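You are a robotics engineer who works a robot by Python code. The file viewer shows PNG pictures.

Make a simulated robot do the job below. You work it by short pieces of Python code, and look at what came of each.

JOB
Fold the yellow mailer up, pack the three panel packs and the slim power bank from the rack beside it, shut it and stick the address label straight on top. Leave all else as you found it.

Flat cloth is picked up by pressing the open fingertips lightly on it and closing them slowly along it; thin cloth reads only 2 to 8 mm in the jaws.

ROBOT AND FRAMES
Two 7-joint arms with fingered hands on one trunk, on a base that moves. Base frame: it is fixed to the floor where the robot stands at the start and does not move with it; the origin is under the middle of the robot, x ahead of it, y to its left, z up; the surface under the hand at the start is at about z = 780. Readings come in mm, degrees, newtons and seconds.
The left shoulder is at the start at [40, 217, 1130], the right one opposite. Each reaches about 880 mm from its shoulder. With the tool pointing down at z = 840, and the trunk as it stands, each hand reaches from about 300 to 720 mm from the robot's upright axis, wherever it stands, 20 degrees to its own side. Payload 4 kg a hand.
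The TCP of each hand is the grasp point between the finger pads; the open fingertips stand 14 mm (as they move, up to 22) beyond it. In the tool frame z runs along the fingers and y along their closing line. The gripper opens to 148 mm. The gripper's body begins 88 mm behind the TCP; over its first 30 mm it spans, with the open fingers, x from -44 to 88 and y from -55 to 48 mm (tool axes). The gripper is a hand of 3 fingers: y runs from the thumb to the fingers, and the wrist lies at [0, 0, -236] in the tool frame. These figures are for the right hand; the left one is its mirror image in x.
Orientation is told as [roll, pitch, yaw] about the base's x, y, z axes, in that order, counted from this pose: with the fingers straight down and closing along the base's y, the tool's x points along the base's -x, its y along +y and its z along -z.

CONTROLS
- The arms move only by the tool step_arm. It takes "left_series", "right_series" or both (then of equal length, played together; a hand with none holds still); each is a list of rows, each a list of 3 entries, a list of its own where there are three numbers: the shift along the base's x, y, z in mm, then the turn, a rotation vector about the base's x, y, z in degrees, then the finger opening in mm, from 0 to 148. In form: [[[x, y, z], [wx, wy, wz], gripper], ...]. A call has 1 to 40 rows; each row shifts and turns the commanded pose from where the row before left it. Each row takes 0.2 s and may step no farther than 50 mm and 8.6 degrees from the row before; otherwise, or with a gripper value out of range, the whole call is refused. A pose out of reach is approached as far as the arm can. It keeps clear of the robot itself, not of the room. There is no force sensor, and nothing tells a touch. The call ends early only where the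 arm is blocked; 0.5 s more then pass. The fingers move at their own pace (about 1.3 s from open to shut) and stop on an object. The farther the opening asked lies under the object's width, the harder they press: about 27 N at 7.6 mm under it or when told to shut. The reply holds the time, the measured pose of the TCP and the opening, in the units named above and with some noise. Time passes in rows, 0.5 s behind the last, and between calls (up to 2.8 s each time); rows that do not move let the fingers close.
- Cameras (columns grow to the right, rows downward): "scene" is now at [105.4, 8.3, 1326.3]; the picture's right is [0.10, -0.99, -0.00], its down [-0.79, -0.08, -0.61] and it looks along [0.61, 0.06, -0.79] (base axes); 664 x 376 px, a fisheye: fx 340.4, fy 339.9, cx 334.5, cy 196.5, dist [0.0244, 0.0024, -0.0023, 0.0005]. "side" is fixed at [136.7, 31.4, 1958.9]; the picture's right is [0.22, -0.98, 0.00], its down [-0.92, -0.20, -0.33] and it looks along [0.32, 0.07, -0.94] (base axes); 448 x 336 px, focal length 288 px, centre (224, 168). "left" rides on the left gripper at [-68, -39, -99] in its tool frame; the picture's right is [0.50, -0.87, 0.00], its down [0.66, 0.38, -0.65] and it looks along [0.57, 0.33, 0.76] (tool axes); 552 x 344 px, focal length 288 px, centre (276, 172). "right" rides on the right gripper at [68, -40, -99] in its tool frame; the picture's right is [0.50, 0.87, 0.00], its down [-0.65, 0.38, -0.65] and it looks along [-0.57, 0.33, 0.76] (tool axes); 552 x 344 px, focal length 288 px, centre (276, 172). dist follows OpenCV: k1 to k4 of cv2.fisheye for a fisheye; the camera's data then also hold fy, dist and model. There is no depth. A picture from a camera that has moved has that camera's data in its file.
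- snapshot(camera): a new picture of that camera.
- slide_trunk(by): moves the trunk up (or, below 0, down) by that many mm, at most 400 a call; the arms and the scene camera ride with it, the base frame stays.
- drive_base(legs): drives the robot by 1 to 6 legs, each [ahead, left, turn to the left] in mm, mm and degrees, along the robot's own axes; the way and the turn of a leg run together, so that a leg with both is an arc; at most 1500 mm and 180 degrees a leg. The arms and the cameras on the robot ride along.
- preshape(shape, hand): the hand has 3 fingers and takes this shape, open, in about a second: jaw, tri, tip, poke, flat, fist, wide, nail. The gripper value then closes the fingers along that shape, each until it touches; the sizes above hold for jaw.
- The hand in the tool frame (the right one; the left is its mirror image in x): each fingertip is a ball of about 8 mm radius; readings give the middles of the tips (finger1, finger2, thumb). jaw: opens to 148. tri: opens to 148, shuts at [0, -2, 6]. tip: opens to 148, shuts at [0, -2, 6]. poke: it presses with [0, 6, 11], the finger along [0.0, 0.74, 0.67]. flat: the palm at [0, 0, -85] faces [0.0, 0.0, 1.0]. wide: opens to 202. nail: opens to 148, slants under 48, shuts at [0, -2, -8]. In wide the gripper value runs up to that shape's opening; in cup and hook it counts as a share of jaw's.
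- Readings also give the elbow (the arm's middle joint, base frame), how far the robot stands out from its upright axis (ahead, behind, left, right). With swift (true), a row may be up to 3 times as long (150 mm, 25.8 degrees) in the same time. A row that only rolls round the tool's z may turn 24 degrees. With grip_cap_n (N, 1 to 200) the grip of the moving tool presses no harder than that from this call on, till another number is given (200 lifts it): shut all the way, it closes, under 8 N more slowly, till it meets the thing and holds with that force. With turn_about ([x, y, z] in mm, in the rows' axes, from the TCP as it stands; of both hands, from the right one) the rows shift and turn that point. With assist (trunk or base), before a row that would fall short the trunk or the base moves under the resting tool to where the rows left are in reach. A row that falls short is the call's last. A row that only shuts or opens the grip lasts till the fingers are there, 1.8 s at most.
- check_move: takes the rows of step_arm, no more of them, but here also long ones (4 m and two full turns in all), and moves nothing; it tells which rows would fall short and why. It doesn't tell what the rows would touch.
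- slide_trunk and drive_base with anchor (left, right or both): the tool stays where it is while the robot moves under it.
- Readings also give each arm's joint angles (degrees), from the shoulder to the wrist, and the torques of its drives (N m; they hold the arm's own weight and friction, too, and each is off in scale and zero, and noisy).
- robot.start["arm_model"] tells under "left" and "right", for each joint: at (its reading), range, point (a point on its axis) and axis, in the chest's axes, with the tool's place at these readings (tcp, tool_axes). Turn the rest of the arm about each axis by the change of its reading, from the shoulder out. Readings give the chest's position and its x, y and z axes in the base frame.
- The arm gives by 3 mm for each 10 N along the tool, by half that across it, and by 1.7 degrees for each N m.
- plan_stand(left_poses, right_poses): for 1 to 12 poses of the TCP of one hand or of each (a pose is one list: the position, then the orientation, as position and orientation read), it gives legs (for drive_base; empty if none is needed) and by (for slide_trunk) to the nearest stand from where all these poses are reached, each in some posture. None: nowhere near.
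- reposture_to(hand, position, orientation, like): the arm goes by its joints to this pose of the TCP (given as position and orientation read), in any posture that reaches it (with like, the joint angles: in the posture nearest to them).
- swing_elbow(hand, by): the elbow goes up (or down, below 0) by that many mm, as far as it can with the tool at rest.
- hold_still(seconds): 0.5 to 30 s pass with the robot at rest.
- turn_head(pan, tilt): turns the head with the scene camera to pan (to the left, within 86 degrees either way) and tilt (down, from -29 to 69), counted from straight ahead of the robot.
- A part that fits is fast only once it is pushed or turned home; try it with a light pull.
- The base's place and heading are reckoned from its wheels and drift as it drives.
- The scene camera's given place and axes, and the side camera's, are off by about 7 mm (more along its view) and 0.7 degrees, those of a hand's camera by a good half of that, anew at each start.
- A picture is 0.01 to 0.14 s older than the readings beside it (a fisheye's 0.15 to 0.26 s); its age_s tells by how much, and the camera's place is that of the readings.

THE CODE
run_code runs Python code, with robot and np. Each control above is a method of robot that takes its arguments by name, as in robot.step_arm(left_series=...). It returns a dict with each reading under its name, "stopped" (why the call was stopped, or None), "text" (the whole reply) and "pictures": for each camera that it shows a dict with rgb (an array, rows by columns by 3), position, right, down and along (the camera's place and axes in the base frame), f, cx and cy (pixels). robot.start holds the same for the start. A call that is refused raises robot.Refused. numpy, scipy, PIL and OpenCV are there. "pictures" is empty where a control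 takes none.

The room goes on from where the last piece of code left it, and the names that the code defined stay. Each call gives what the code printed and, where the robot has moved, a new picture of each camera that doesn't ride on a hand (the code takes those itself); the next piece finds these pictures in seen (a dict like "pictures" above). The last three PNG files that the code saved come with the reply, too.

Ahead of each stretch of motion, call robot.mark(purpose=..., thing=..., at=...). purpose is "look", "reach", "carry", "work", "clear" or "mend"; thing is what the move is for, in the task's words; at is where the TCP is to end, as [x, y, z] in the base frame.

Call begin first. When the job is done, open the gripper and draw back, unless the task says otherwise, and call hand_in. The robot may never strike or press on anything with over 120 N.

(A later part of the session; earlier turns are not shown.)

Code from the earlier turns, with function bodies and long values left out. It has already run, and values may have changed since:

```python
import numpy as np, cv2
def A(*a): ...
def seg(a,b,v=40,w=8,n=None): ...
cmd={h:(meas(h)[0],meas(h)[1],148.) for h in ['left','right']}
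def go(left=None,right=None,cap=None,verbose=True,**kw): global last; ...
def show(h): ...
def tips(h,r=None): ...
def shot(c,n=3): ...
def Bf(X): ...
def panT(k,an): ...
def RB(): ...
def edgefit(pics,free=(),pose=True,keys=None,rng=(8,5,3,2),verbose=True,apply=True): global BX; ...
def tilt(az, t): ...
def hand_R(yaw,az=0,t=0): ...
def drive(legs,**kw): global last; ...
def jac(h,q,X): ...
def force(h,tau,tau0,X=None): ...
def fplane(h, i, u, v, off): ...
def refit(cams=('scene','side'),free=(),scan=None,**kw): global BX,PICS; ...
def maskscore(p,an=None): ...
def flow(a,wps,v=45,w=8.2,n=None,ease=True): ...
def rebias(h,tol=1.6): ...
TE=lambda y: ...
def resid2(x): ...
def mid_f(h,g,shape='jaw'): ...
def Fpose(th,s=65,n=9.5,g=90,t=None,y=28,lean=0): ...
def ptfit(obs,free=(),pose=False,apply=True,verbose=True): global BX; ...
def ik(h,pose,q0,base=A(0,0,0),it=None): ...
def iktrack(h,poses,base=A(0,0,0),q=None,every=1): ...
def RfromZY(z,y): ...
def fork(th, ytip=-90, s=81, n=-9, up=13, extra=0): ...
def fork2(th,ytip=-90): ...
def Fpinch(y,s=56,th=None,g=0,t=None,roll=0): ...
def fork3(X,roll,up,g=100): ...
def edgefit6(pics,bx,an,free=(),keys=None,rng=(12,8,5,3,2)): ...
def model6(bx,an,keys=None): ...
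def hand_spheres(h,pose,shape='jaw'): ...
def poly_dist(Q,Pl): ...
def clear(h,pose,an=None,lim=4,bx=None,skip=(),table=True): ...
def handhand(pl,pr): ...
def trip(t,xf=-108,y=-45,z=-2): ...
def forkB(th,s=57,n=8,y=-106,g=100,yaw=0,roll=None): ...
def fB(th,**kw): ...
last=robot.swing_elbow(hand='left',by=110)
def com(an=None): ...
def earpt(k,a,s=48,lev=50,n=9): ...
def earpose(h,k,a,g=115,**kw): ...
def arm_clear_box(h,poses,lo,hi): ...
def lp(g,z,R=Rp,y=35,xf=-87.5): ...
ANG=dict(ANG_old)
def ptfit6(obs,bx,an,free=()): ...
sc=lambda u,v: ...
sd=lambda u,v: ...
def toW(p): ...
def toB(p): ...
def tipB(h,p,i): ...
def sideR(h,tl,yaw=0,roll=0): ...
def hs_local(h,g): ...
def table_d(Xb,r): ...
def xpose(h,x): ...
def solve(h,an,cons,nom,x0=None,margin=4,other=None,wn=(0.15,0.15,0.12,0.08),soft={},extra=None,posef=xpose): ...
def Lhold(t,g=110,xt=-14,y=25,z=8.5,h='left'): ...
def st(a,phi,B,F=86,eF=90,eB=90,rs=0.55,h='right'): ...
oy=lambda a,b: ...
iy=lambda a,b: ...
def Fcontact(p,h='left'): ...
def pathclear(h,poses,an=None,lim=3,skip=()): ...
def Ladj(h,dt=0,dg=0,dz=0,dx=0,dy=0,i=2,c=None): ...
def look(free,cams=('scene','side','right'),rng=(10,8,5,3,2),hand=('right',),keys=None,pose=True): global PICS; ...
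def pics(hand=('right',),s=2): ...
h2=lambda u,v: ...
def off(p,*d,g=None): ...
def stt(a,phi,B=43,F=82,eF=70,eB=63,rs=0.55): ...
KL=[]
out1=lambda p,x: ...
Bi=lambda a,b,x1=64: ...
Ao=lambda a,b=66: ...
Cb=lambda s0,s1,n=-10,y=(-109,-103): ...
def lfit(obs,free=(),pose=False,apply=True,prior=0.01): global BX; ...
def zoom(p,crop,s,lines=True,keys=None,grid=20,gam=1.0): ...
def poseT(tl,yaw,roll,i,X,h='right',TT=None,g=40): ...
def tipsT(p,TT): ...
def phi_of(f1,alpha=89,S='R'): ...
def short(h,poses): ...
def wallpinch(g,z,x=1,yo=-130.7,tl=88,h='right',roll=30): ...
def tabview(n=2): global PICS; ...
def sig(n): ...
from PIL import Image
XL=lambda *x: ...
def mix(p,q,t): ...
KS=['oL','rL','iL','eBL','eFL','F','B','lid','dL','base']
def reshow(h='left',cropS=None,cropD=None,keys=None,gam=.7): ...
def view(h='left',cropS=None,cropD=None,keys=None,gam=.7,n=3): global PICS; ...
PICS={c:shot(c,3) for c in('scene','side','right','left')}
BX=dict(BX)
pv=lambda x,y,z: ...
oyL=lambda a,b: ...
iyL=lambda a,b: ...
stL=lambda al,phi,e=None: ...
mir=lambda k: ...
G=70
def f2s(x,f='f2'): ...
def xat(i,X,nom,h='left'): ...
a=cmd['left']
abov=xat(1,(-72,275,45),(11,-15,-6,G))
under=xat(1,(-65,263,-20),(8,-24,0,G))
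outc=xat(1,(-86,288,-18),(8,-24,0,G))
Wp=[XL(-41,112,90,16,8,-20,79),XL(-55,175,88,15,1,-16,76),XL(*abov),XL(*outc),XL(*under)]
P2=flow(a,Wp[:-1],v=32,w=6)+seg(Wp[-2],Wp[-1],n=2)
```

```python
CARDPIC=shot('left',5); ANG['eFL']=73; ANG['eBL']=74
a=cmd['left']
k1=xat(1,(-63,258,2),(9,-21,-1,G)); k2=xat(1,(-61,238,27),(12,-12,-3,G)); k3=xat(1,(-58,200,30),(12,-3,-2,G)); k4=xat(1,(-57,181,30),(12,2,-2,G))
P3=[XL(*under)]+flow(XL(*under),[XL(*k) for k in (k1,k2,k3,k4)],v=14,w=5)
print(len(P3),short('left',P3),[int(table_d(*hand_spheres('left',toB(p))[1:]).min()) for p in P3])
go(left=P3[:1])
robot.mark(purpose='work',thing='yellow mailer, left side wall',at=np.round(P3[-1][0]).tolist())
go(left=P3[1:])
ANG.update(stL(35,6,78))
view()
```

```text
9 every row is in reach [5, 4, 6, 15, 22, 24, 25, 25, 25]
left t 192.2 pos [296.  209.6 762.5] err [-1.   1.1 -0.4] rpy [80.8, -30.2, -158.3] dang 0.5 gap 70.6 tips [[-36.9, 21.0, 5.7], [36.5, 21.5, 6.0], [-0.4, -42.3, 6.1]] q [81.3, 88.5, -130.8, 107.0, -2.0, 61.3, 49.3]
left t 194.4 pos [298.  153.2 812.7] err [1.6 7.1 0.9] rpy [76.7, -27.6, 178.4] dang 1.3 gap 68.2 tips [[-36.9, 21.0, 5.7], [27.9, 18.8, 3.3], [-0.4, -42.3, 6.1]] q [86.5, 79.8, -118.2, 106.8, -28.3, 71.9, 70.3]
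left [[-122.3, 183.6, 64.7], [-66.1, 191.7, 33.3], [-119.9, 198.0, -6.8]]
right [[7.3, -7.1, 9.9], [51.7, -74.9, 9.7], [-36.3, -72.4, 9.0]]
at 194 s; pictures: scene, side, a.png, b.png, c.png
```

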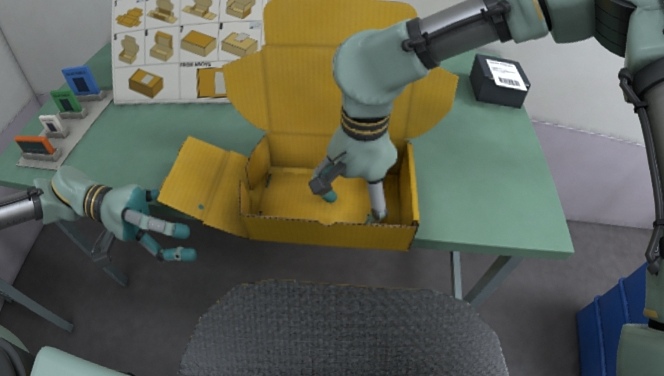

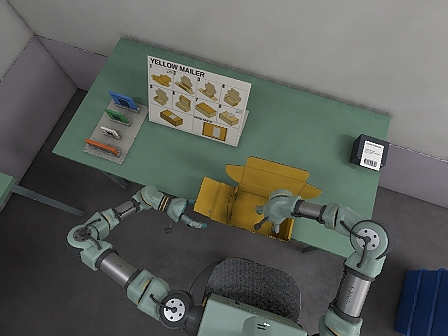

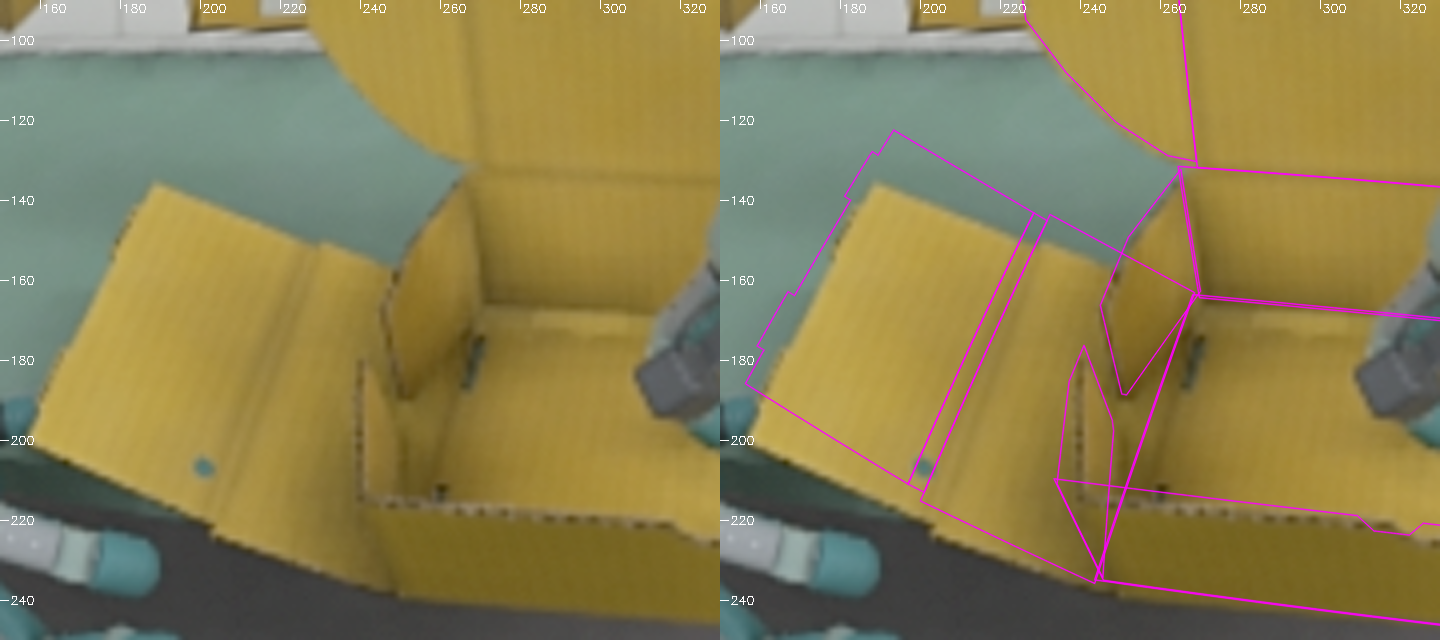

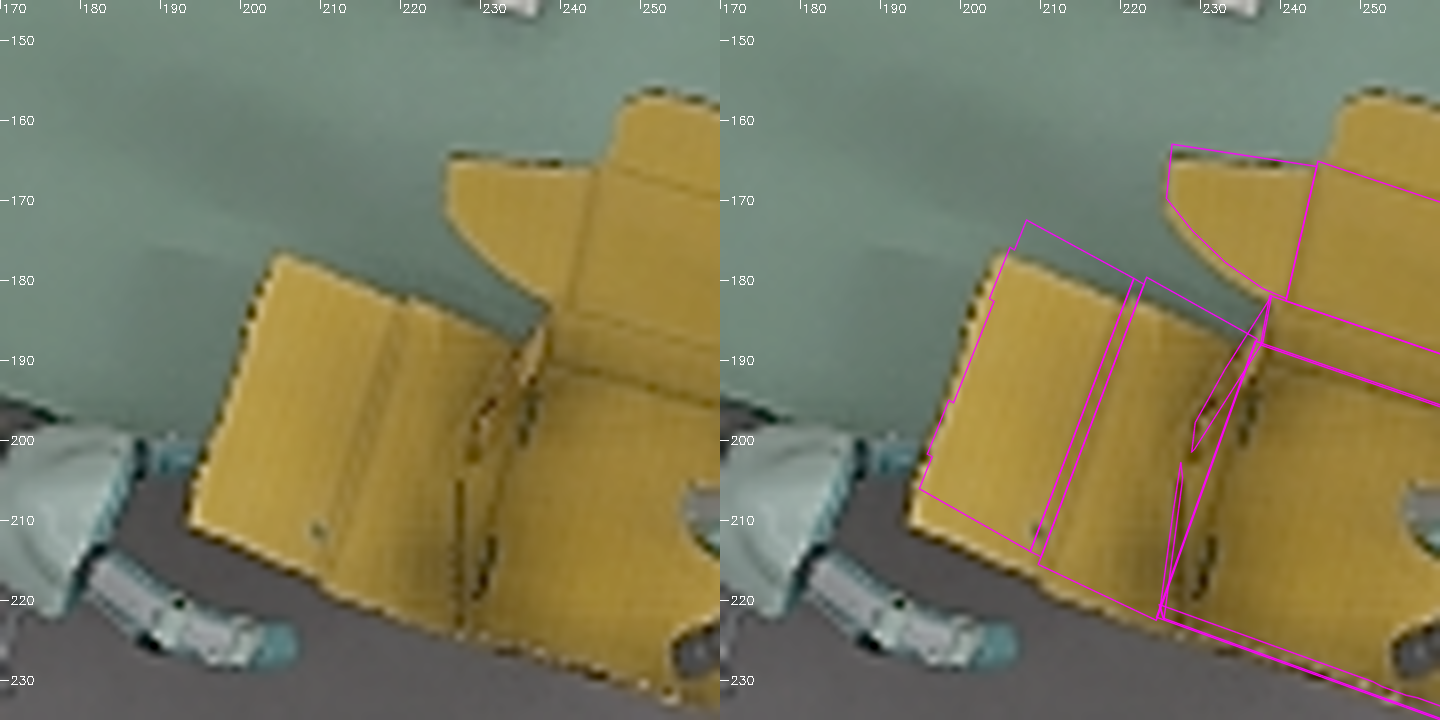

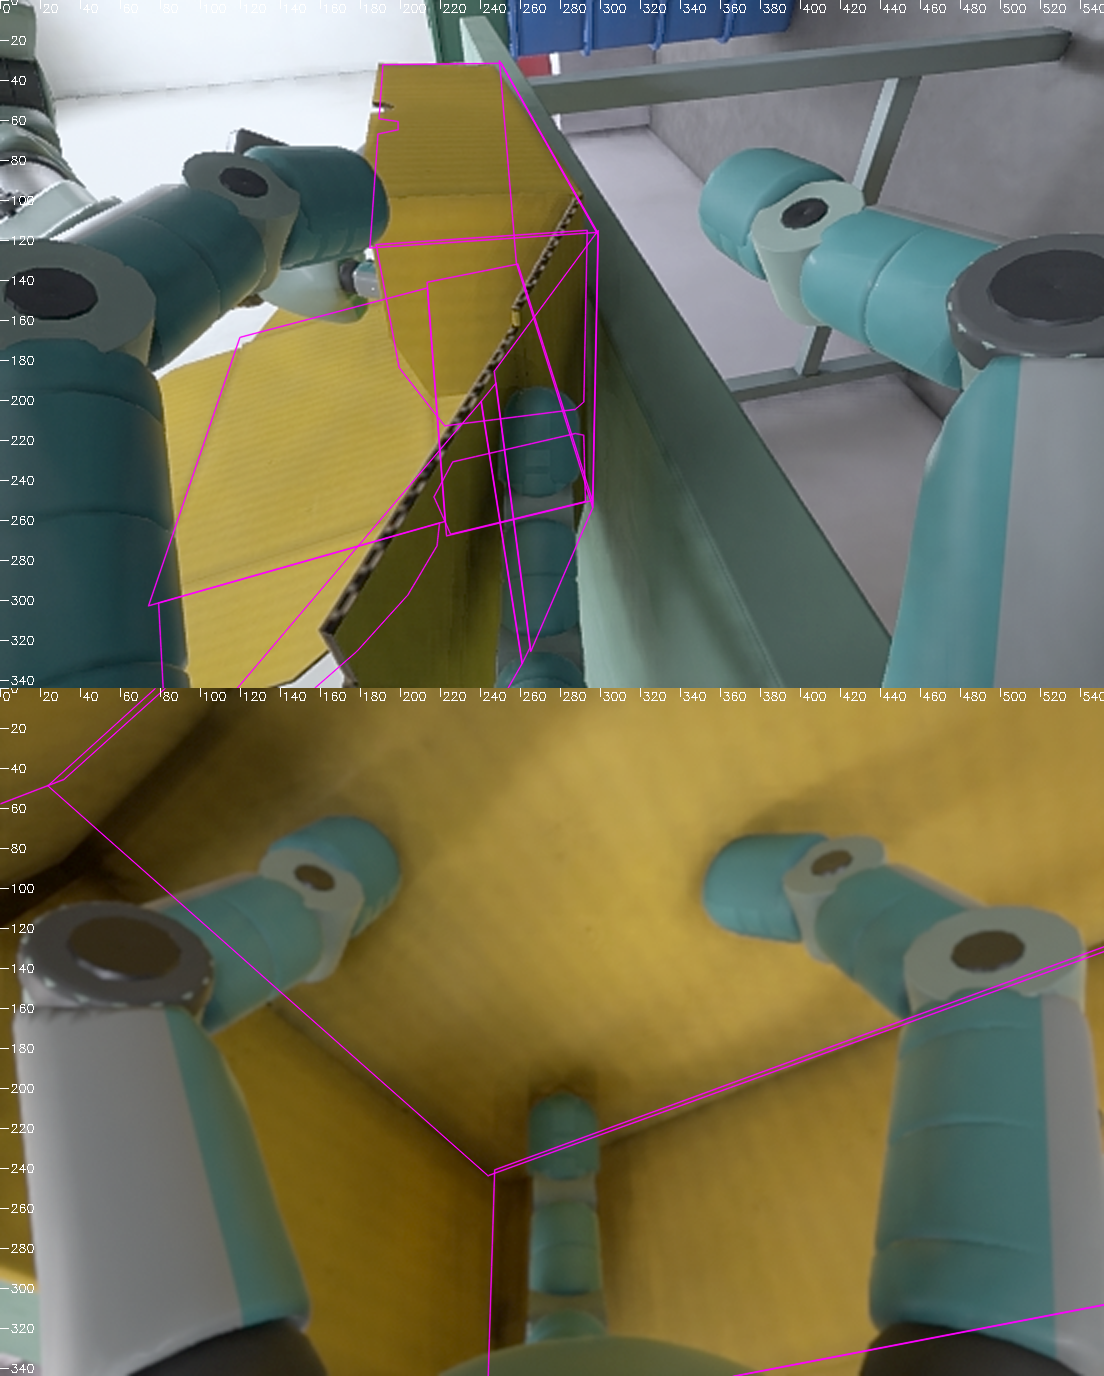

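```python
print(last['left_joint torques'],last['right_joint torques']); show('right')
Image.fromarray(zoom(PICS['scene'],(150,120,290,250),8,False,gam=.8,grid=10)).save('a.png')
Image.fromarray(zoom(PICS['scene'],(360,120,440,260),7,False,gam=.8,grid=10)).save('b.png')
Image.fromarray(zoom(PICS['left'],(140,20,340,344),3,False,gam=.5,grid=20)).save('c.png')
```

```text
[6.86, -4.79, 5.7, 5.12, 0.55, 0.49, 0.01] [5.36, -2.59, 2.09, -0.32, 0.08, 1.6, -0.22]
right t 194.4 pos [ 373.2 -102.2  797.7] err [ 1.  -2.3  9.7] rpy [0.4, -0.2, -67.3] dang 0.5 gap 79.8 tips [[35.2, 21.2, 5.8], [-45.7, 26.2, 6.3], [0.1, -49.0, 6.4]] q [118.4, 6.0, -125.6, 105.1, 130.7, -63.6, 72.8]
at 194 s; pictures: a.png, b.png, c.png
```

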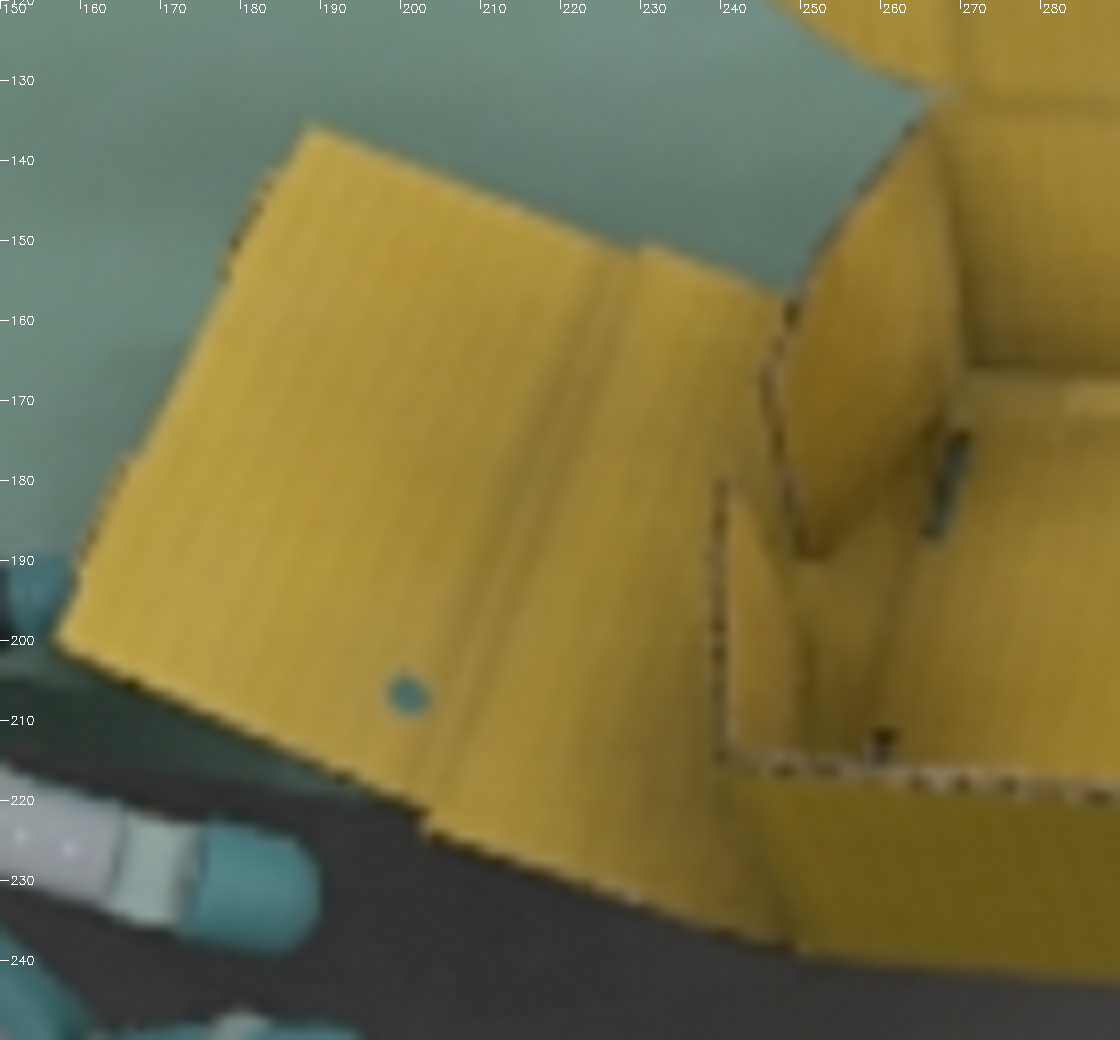

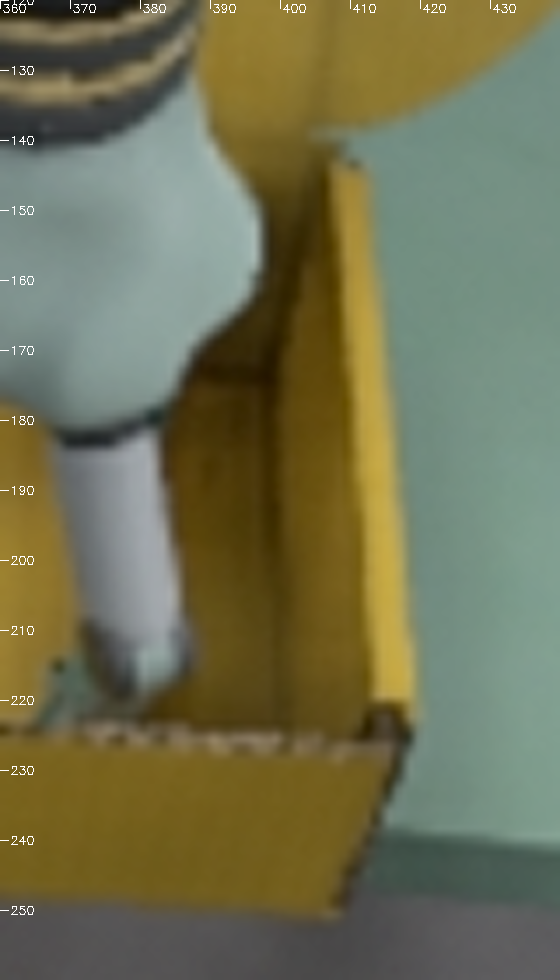

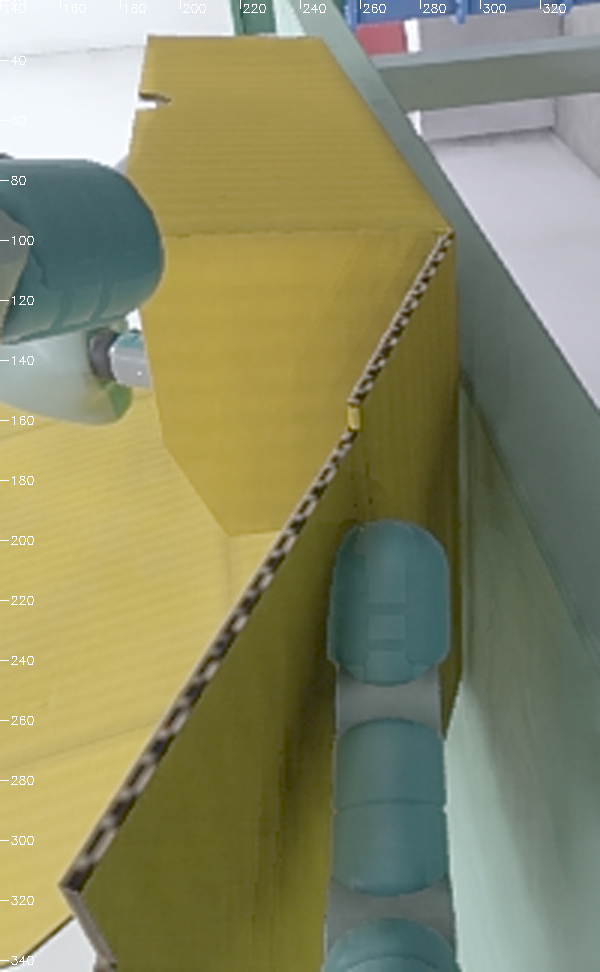

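```python
a=cmd['left']; b=off(a,-3,15,9)
robot.mark(purpose='mend',thing='yellow mailer, left side wall',at=np.round(b[0]).tolist())
go(left=seg(a,b,n=3))
PICS={c:shot(c,3) for c in('scene','side','right','left')}
BX['o']=BX['o']+RB()@A(-2,-7,0); BX['yaw']+=1.5; ANG.update({'oL':25,'rL':1,'iL':1})
edgefit([PICS['scene'],PICS['side']],free=('oL','iL','eFL','eBL'),rng=(10,8,5,3,2))
reshow(); 
for hh in cmd: print(hh,[np.round(Bf(q),1).tolist() for q in tips(hh)])
```

```text
left t 195.6 pos [295.8 161.6 821.7] err [0.5 0.3 0.9] rpy [76.4, -28.0, 177.5] dang 0.7 gap 78.3 tips [[-36.9, 21.0, 5.7], [48.3, 23.5, 7.5], [-0.4, -43.4, 4.7]] q [87.6, 81.0, -117.7, 105.9, -30.8, 75.9, 71.0]
fit [372.9 -61.5 782. ] -3.3 {'oL': np.float64(28.9), 'iL': np.float64(-1.5), 'eFL': np.float64(107.9), 'eBL': np.float64(73.0)} n [227, 251] med 0.66
left [[-113.3, 207.5, 73.9], [-37.1, 206.2, 35.6], [-110.5, 223.6, 1.7]]
right [[4.1, -7.7, 10.9], [34.3, -61.6, 11.2], [-35.9, -59.3, 9.8]]
at 196 s; pictures: scene, side, a.png, b.png, c.png
```

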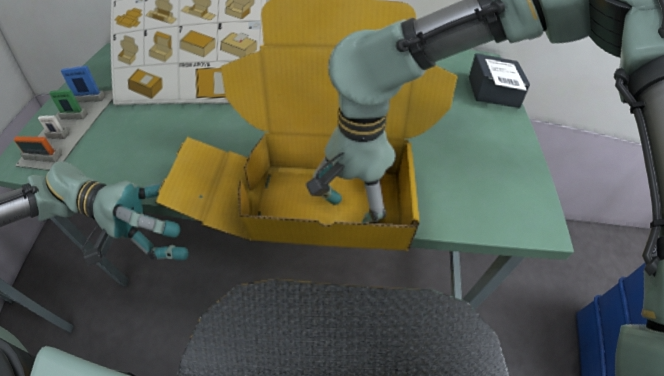

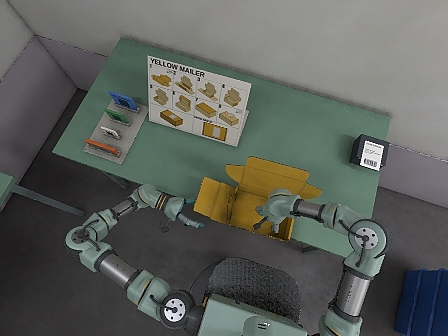

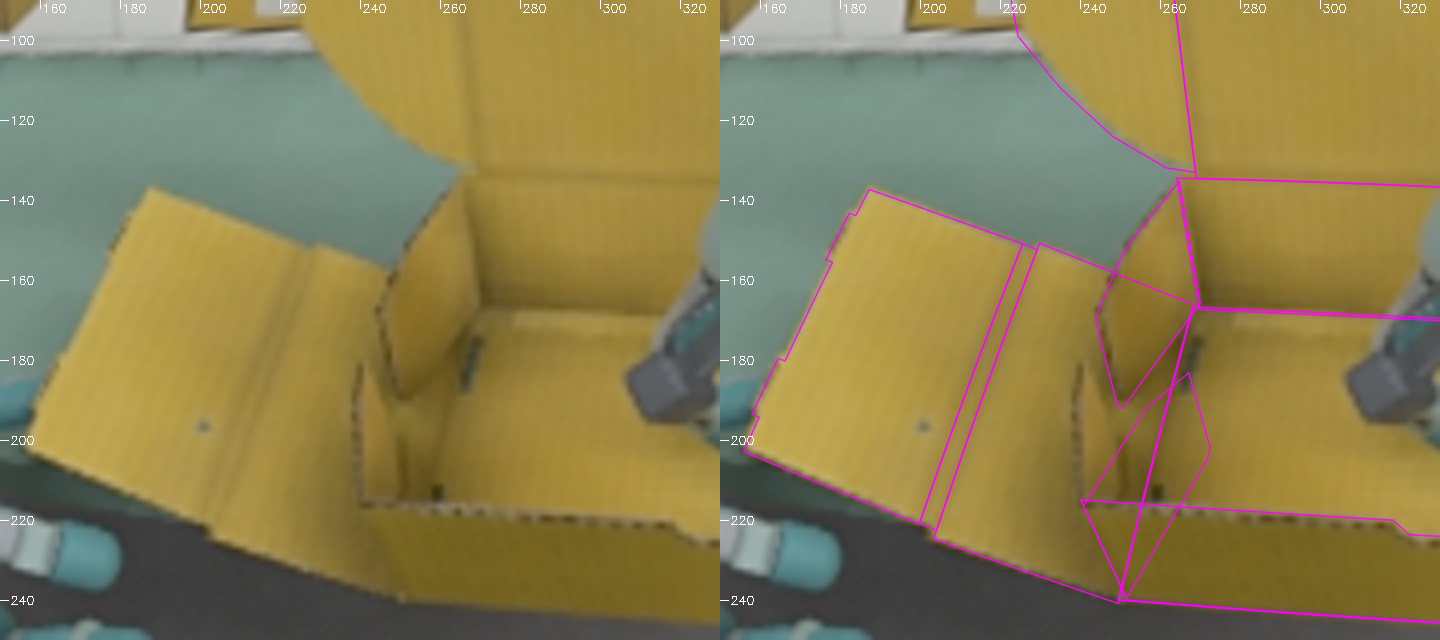

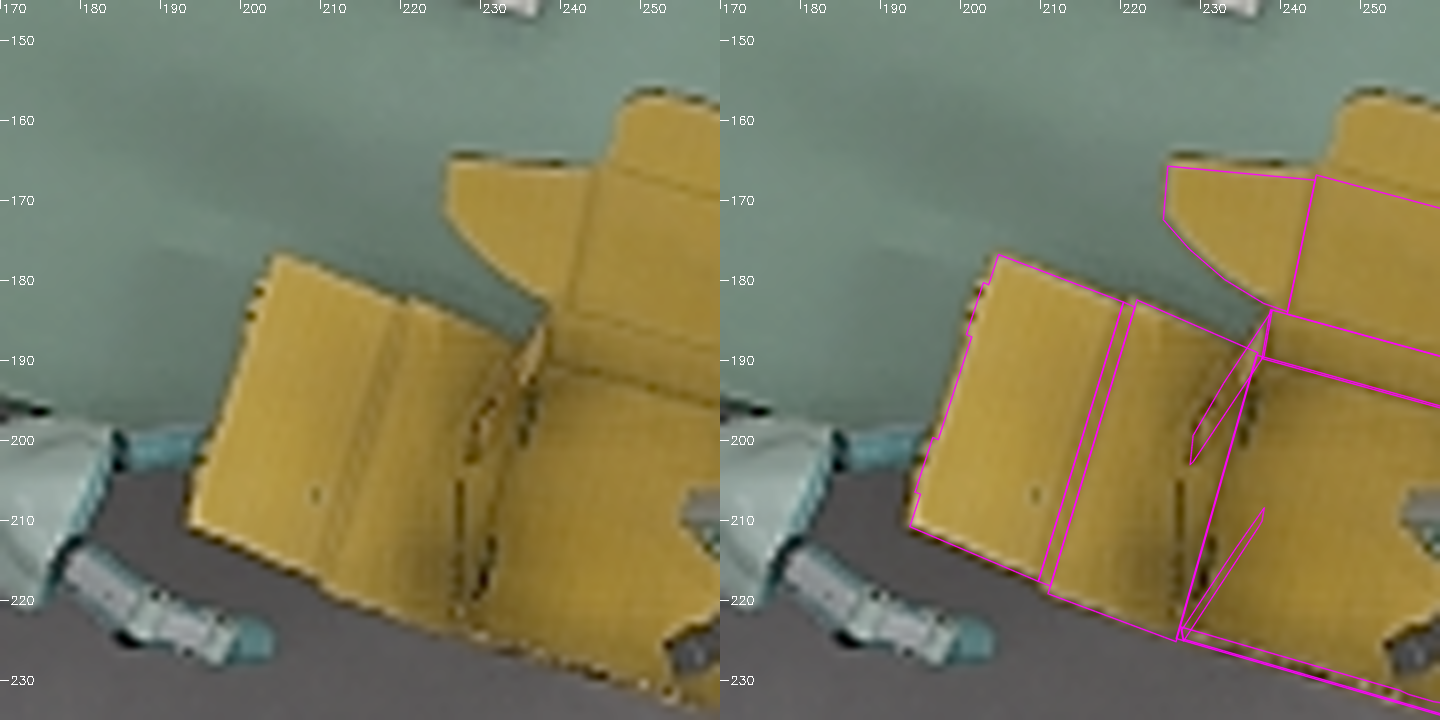

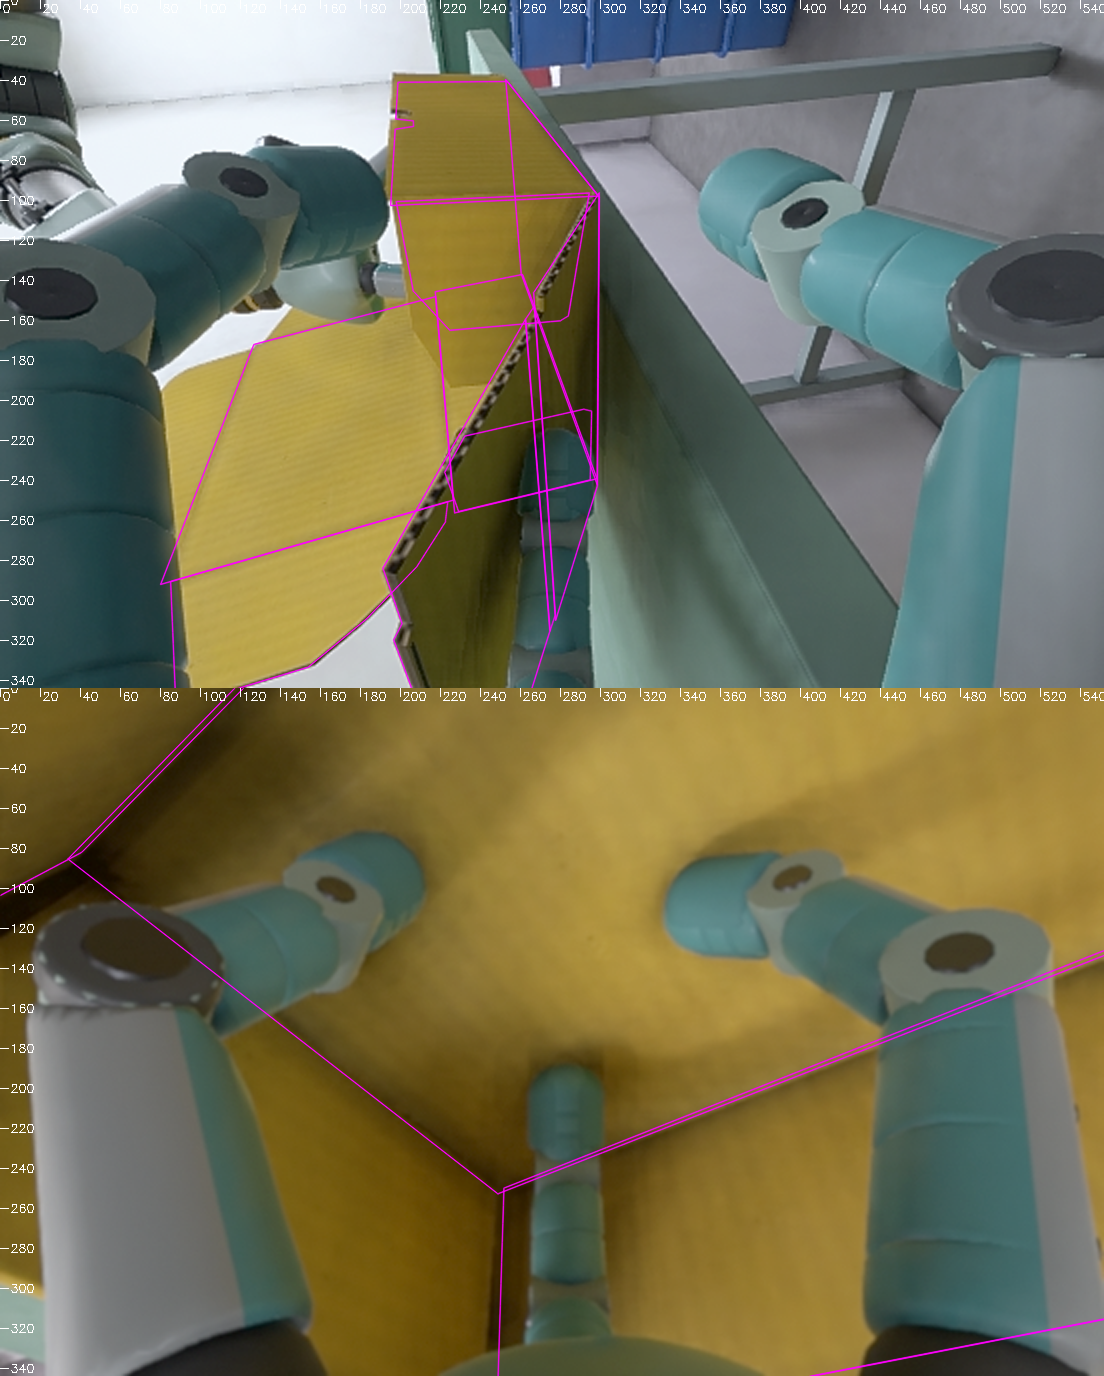

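```python
print(last['left_joint torques'],last['right_joint torques']); show('right'); show('left')
ANG['eFL']=77
Image.fromarray(zoom(PICS['scene'],(150,120,290,250),8,True,keys=KS,gam=.8,grid=10)).save('a.png')
Image.fromarray(np.hstack([zoom(PICS['left'],(170,70,320,344),4,False,gam=.4,grid=20),zoom(PICS['left'],(170,70,320,344),4,True,keys=KS,gam=.4,grid=20)])).save('c.png')
Image.fromarray(zoom(PICS['side'],(205,175,250,230),16,False,gam=.7,grid=10)).save('b.png')
```

```text
[8.55, 0.48, 6.63, 1.27, 0.89, 0.96, -0.17] [7.66, -0.6, 1.61, -0.87, -0.43, 0.79, -0.06]
right t 195.6 pos [ 373.  -102.   796.2] err [ 0.8 -2.1  8.2] rpy [-0.6, -0.3, -67.3] dang 0.7 gap 67.0 tips [[28.7, 15.9, 3.0], [-33.0, 19.4, 3.0], [-0.1, -42.7, 4.8]] q [118.1, 5.3, -125.6, 104.3, 132.1, -64.5, 72.4]
left t 195.6 pos [295.8 161.6 821.7] err [0.5 0.3 0.9] rpy [76.4, -28.0, 177.5] dang 0.7 gap 78.3 tips [[-36.9, 21.0, 5.7], [48.3, 23.5, 7.5], [-0.4, -43.4, 4.7]] q [87.6, 81.0, -117.7, 105.9, -30.8, 75.9, 71.0]
at 196 s; pictures: a.png, c.png, b.png
```

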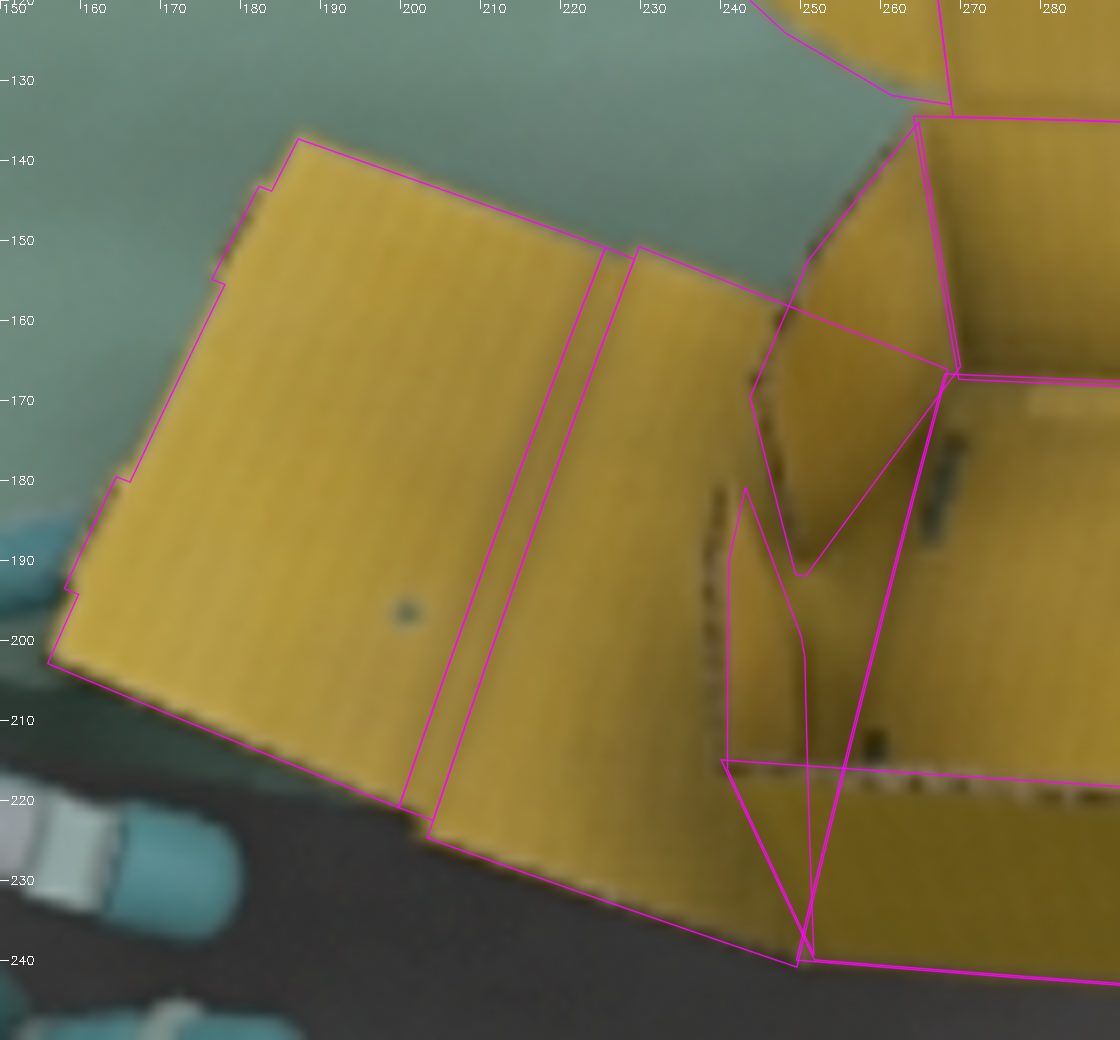

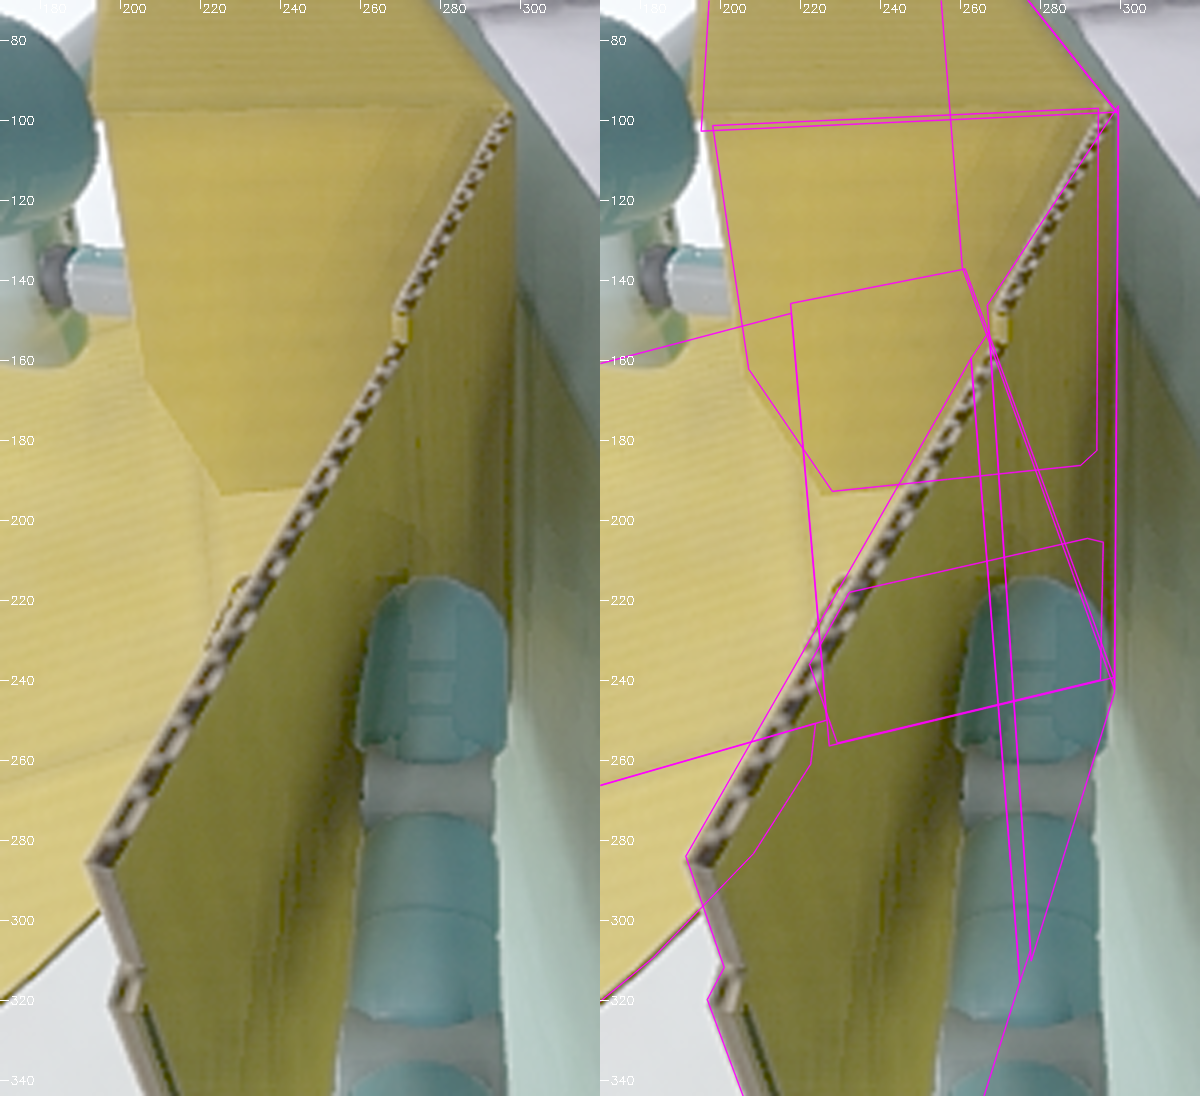

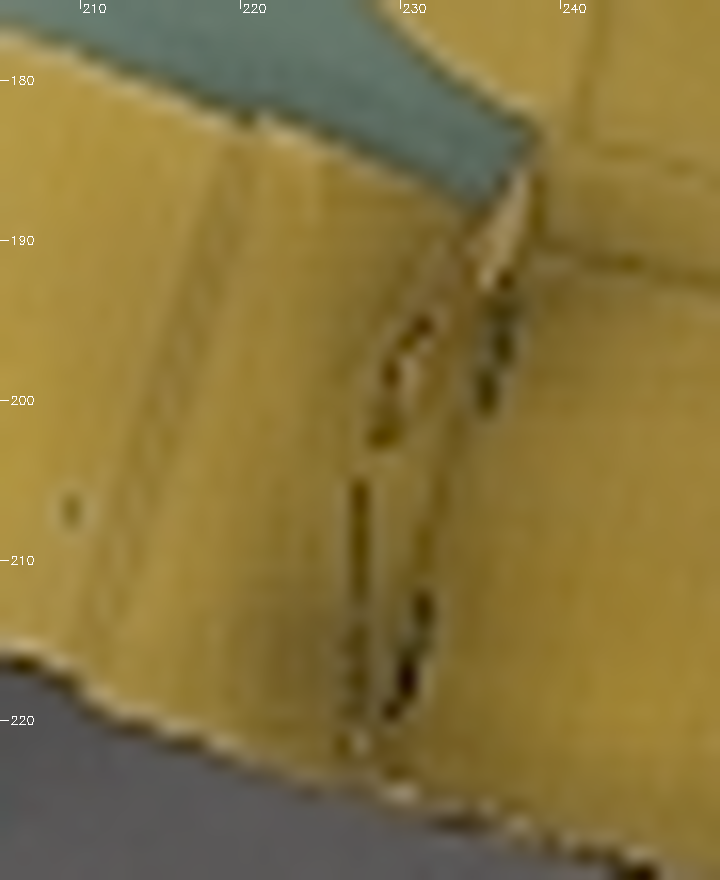

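```python
ANG.update({'eFL':75,'eBL':75,'oL':29,'rL':0,'iL':0})
def onflap(al,x,yf,n=-10,phi=3,k='iL'):
    R,t=panT(k,{**ANG,'oL':al,'rL':phi/2,'iL':phi/2}); return R@A(x,yf,n)+t
print(np.round(tipB('left',toB(cmd['left']),1),1), np.round(onflap(29,-44,216),1))
a=cmd['left']
ks=[xat(1,onflap(38,-47,216),(11,2,-3,G)),xat(1,onflap(48,-46,216),(10,4,-4,G))]
for k,al in zip(ks,(38,48)): print(np.round(k),clear('left',XL(*k),stL(al,3),lim=8,table=False),int(table_d(*hand_spheres('left',xpose('left',k))[1:]).min()))
P=flow(a,[XL(*k) for k in ks],v=7,w=3); print(len(P))
robot.mark(purpose='work',thing='yellow mailer, left side wall',at=np.round(P[-1][0]).tolist())
go(left=P)
ANG.update(stL(47,3,82))
view(); print(last['left_joint torques']); show('right')
```

```text
[-47.7 207.3  39. ] [-44.  208.6  38. ]
[-90. 209.  50.  11.   2.  -3.  70.] {'f2t-rL': 6, 'f2t-iL': 0, 'f2m-iL': 8} 46
[-89. 201.  62.  10.   4.  -4.  70.] {'f2t-rL': 6, 'f2t-iL': 0} 58
5
left t 197.3 pos [296.5 146.  844.3] err [ 0.7  1.9 -0.1] rpy [78.8, -25.9, 177.7] dang 0.4 gap 70.0 tips [[-36.9, 21.0, 5.7], [34.3, 22.1, 5.2], [-0.4, -43.4, 4.7]] q [88.4, 82.0, -115.7, 110.4, -27.7, 71.3, 73.0]
left [[-112.7, 192.6, 96.0], [-48.1, 194.0, 65.9], [-107.6, 206.2, 23.4]]
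right [[5.4, -1.4, 8.4], [34.7, -60.9, 9.3], [-36.7, -59.0, 9.0]]
[7.55, -0.12, 6.83, 1.07, 0.85, 0.57, -0.11]
right t 197.3 pos [ 373.3 -101.3  795.4] err [ 1.1 -1.4  7.4] rpy [-0.3, -0.1, -67.1] dang 0.3 gap 68.5 tips [[33.2, 19.4, 4.8], [-33.1, 19.4, 4.1], [0.1, -43.8, 4.6]] q [118.1, 5.5, -125.4, 104.3, 131.9, -64.4, 72.2]
at 197 s; pictures: scene, side, a.png, b.png, c.png
```

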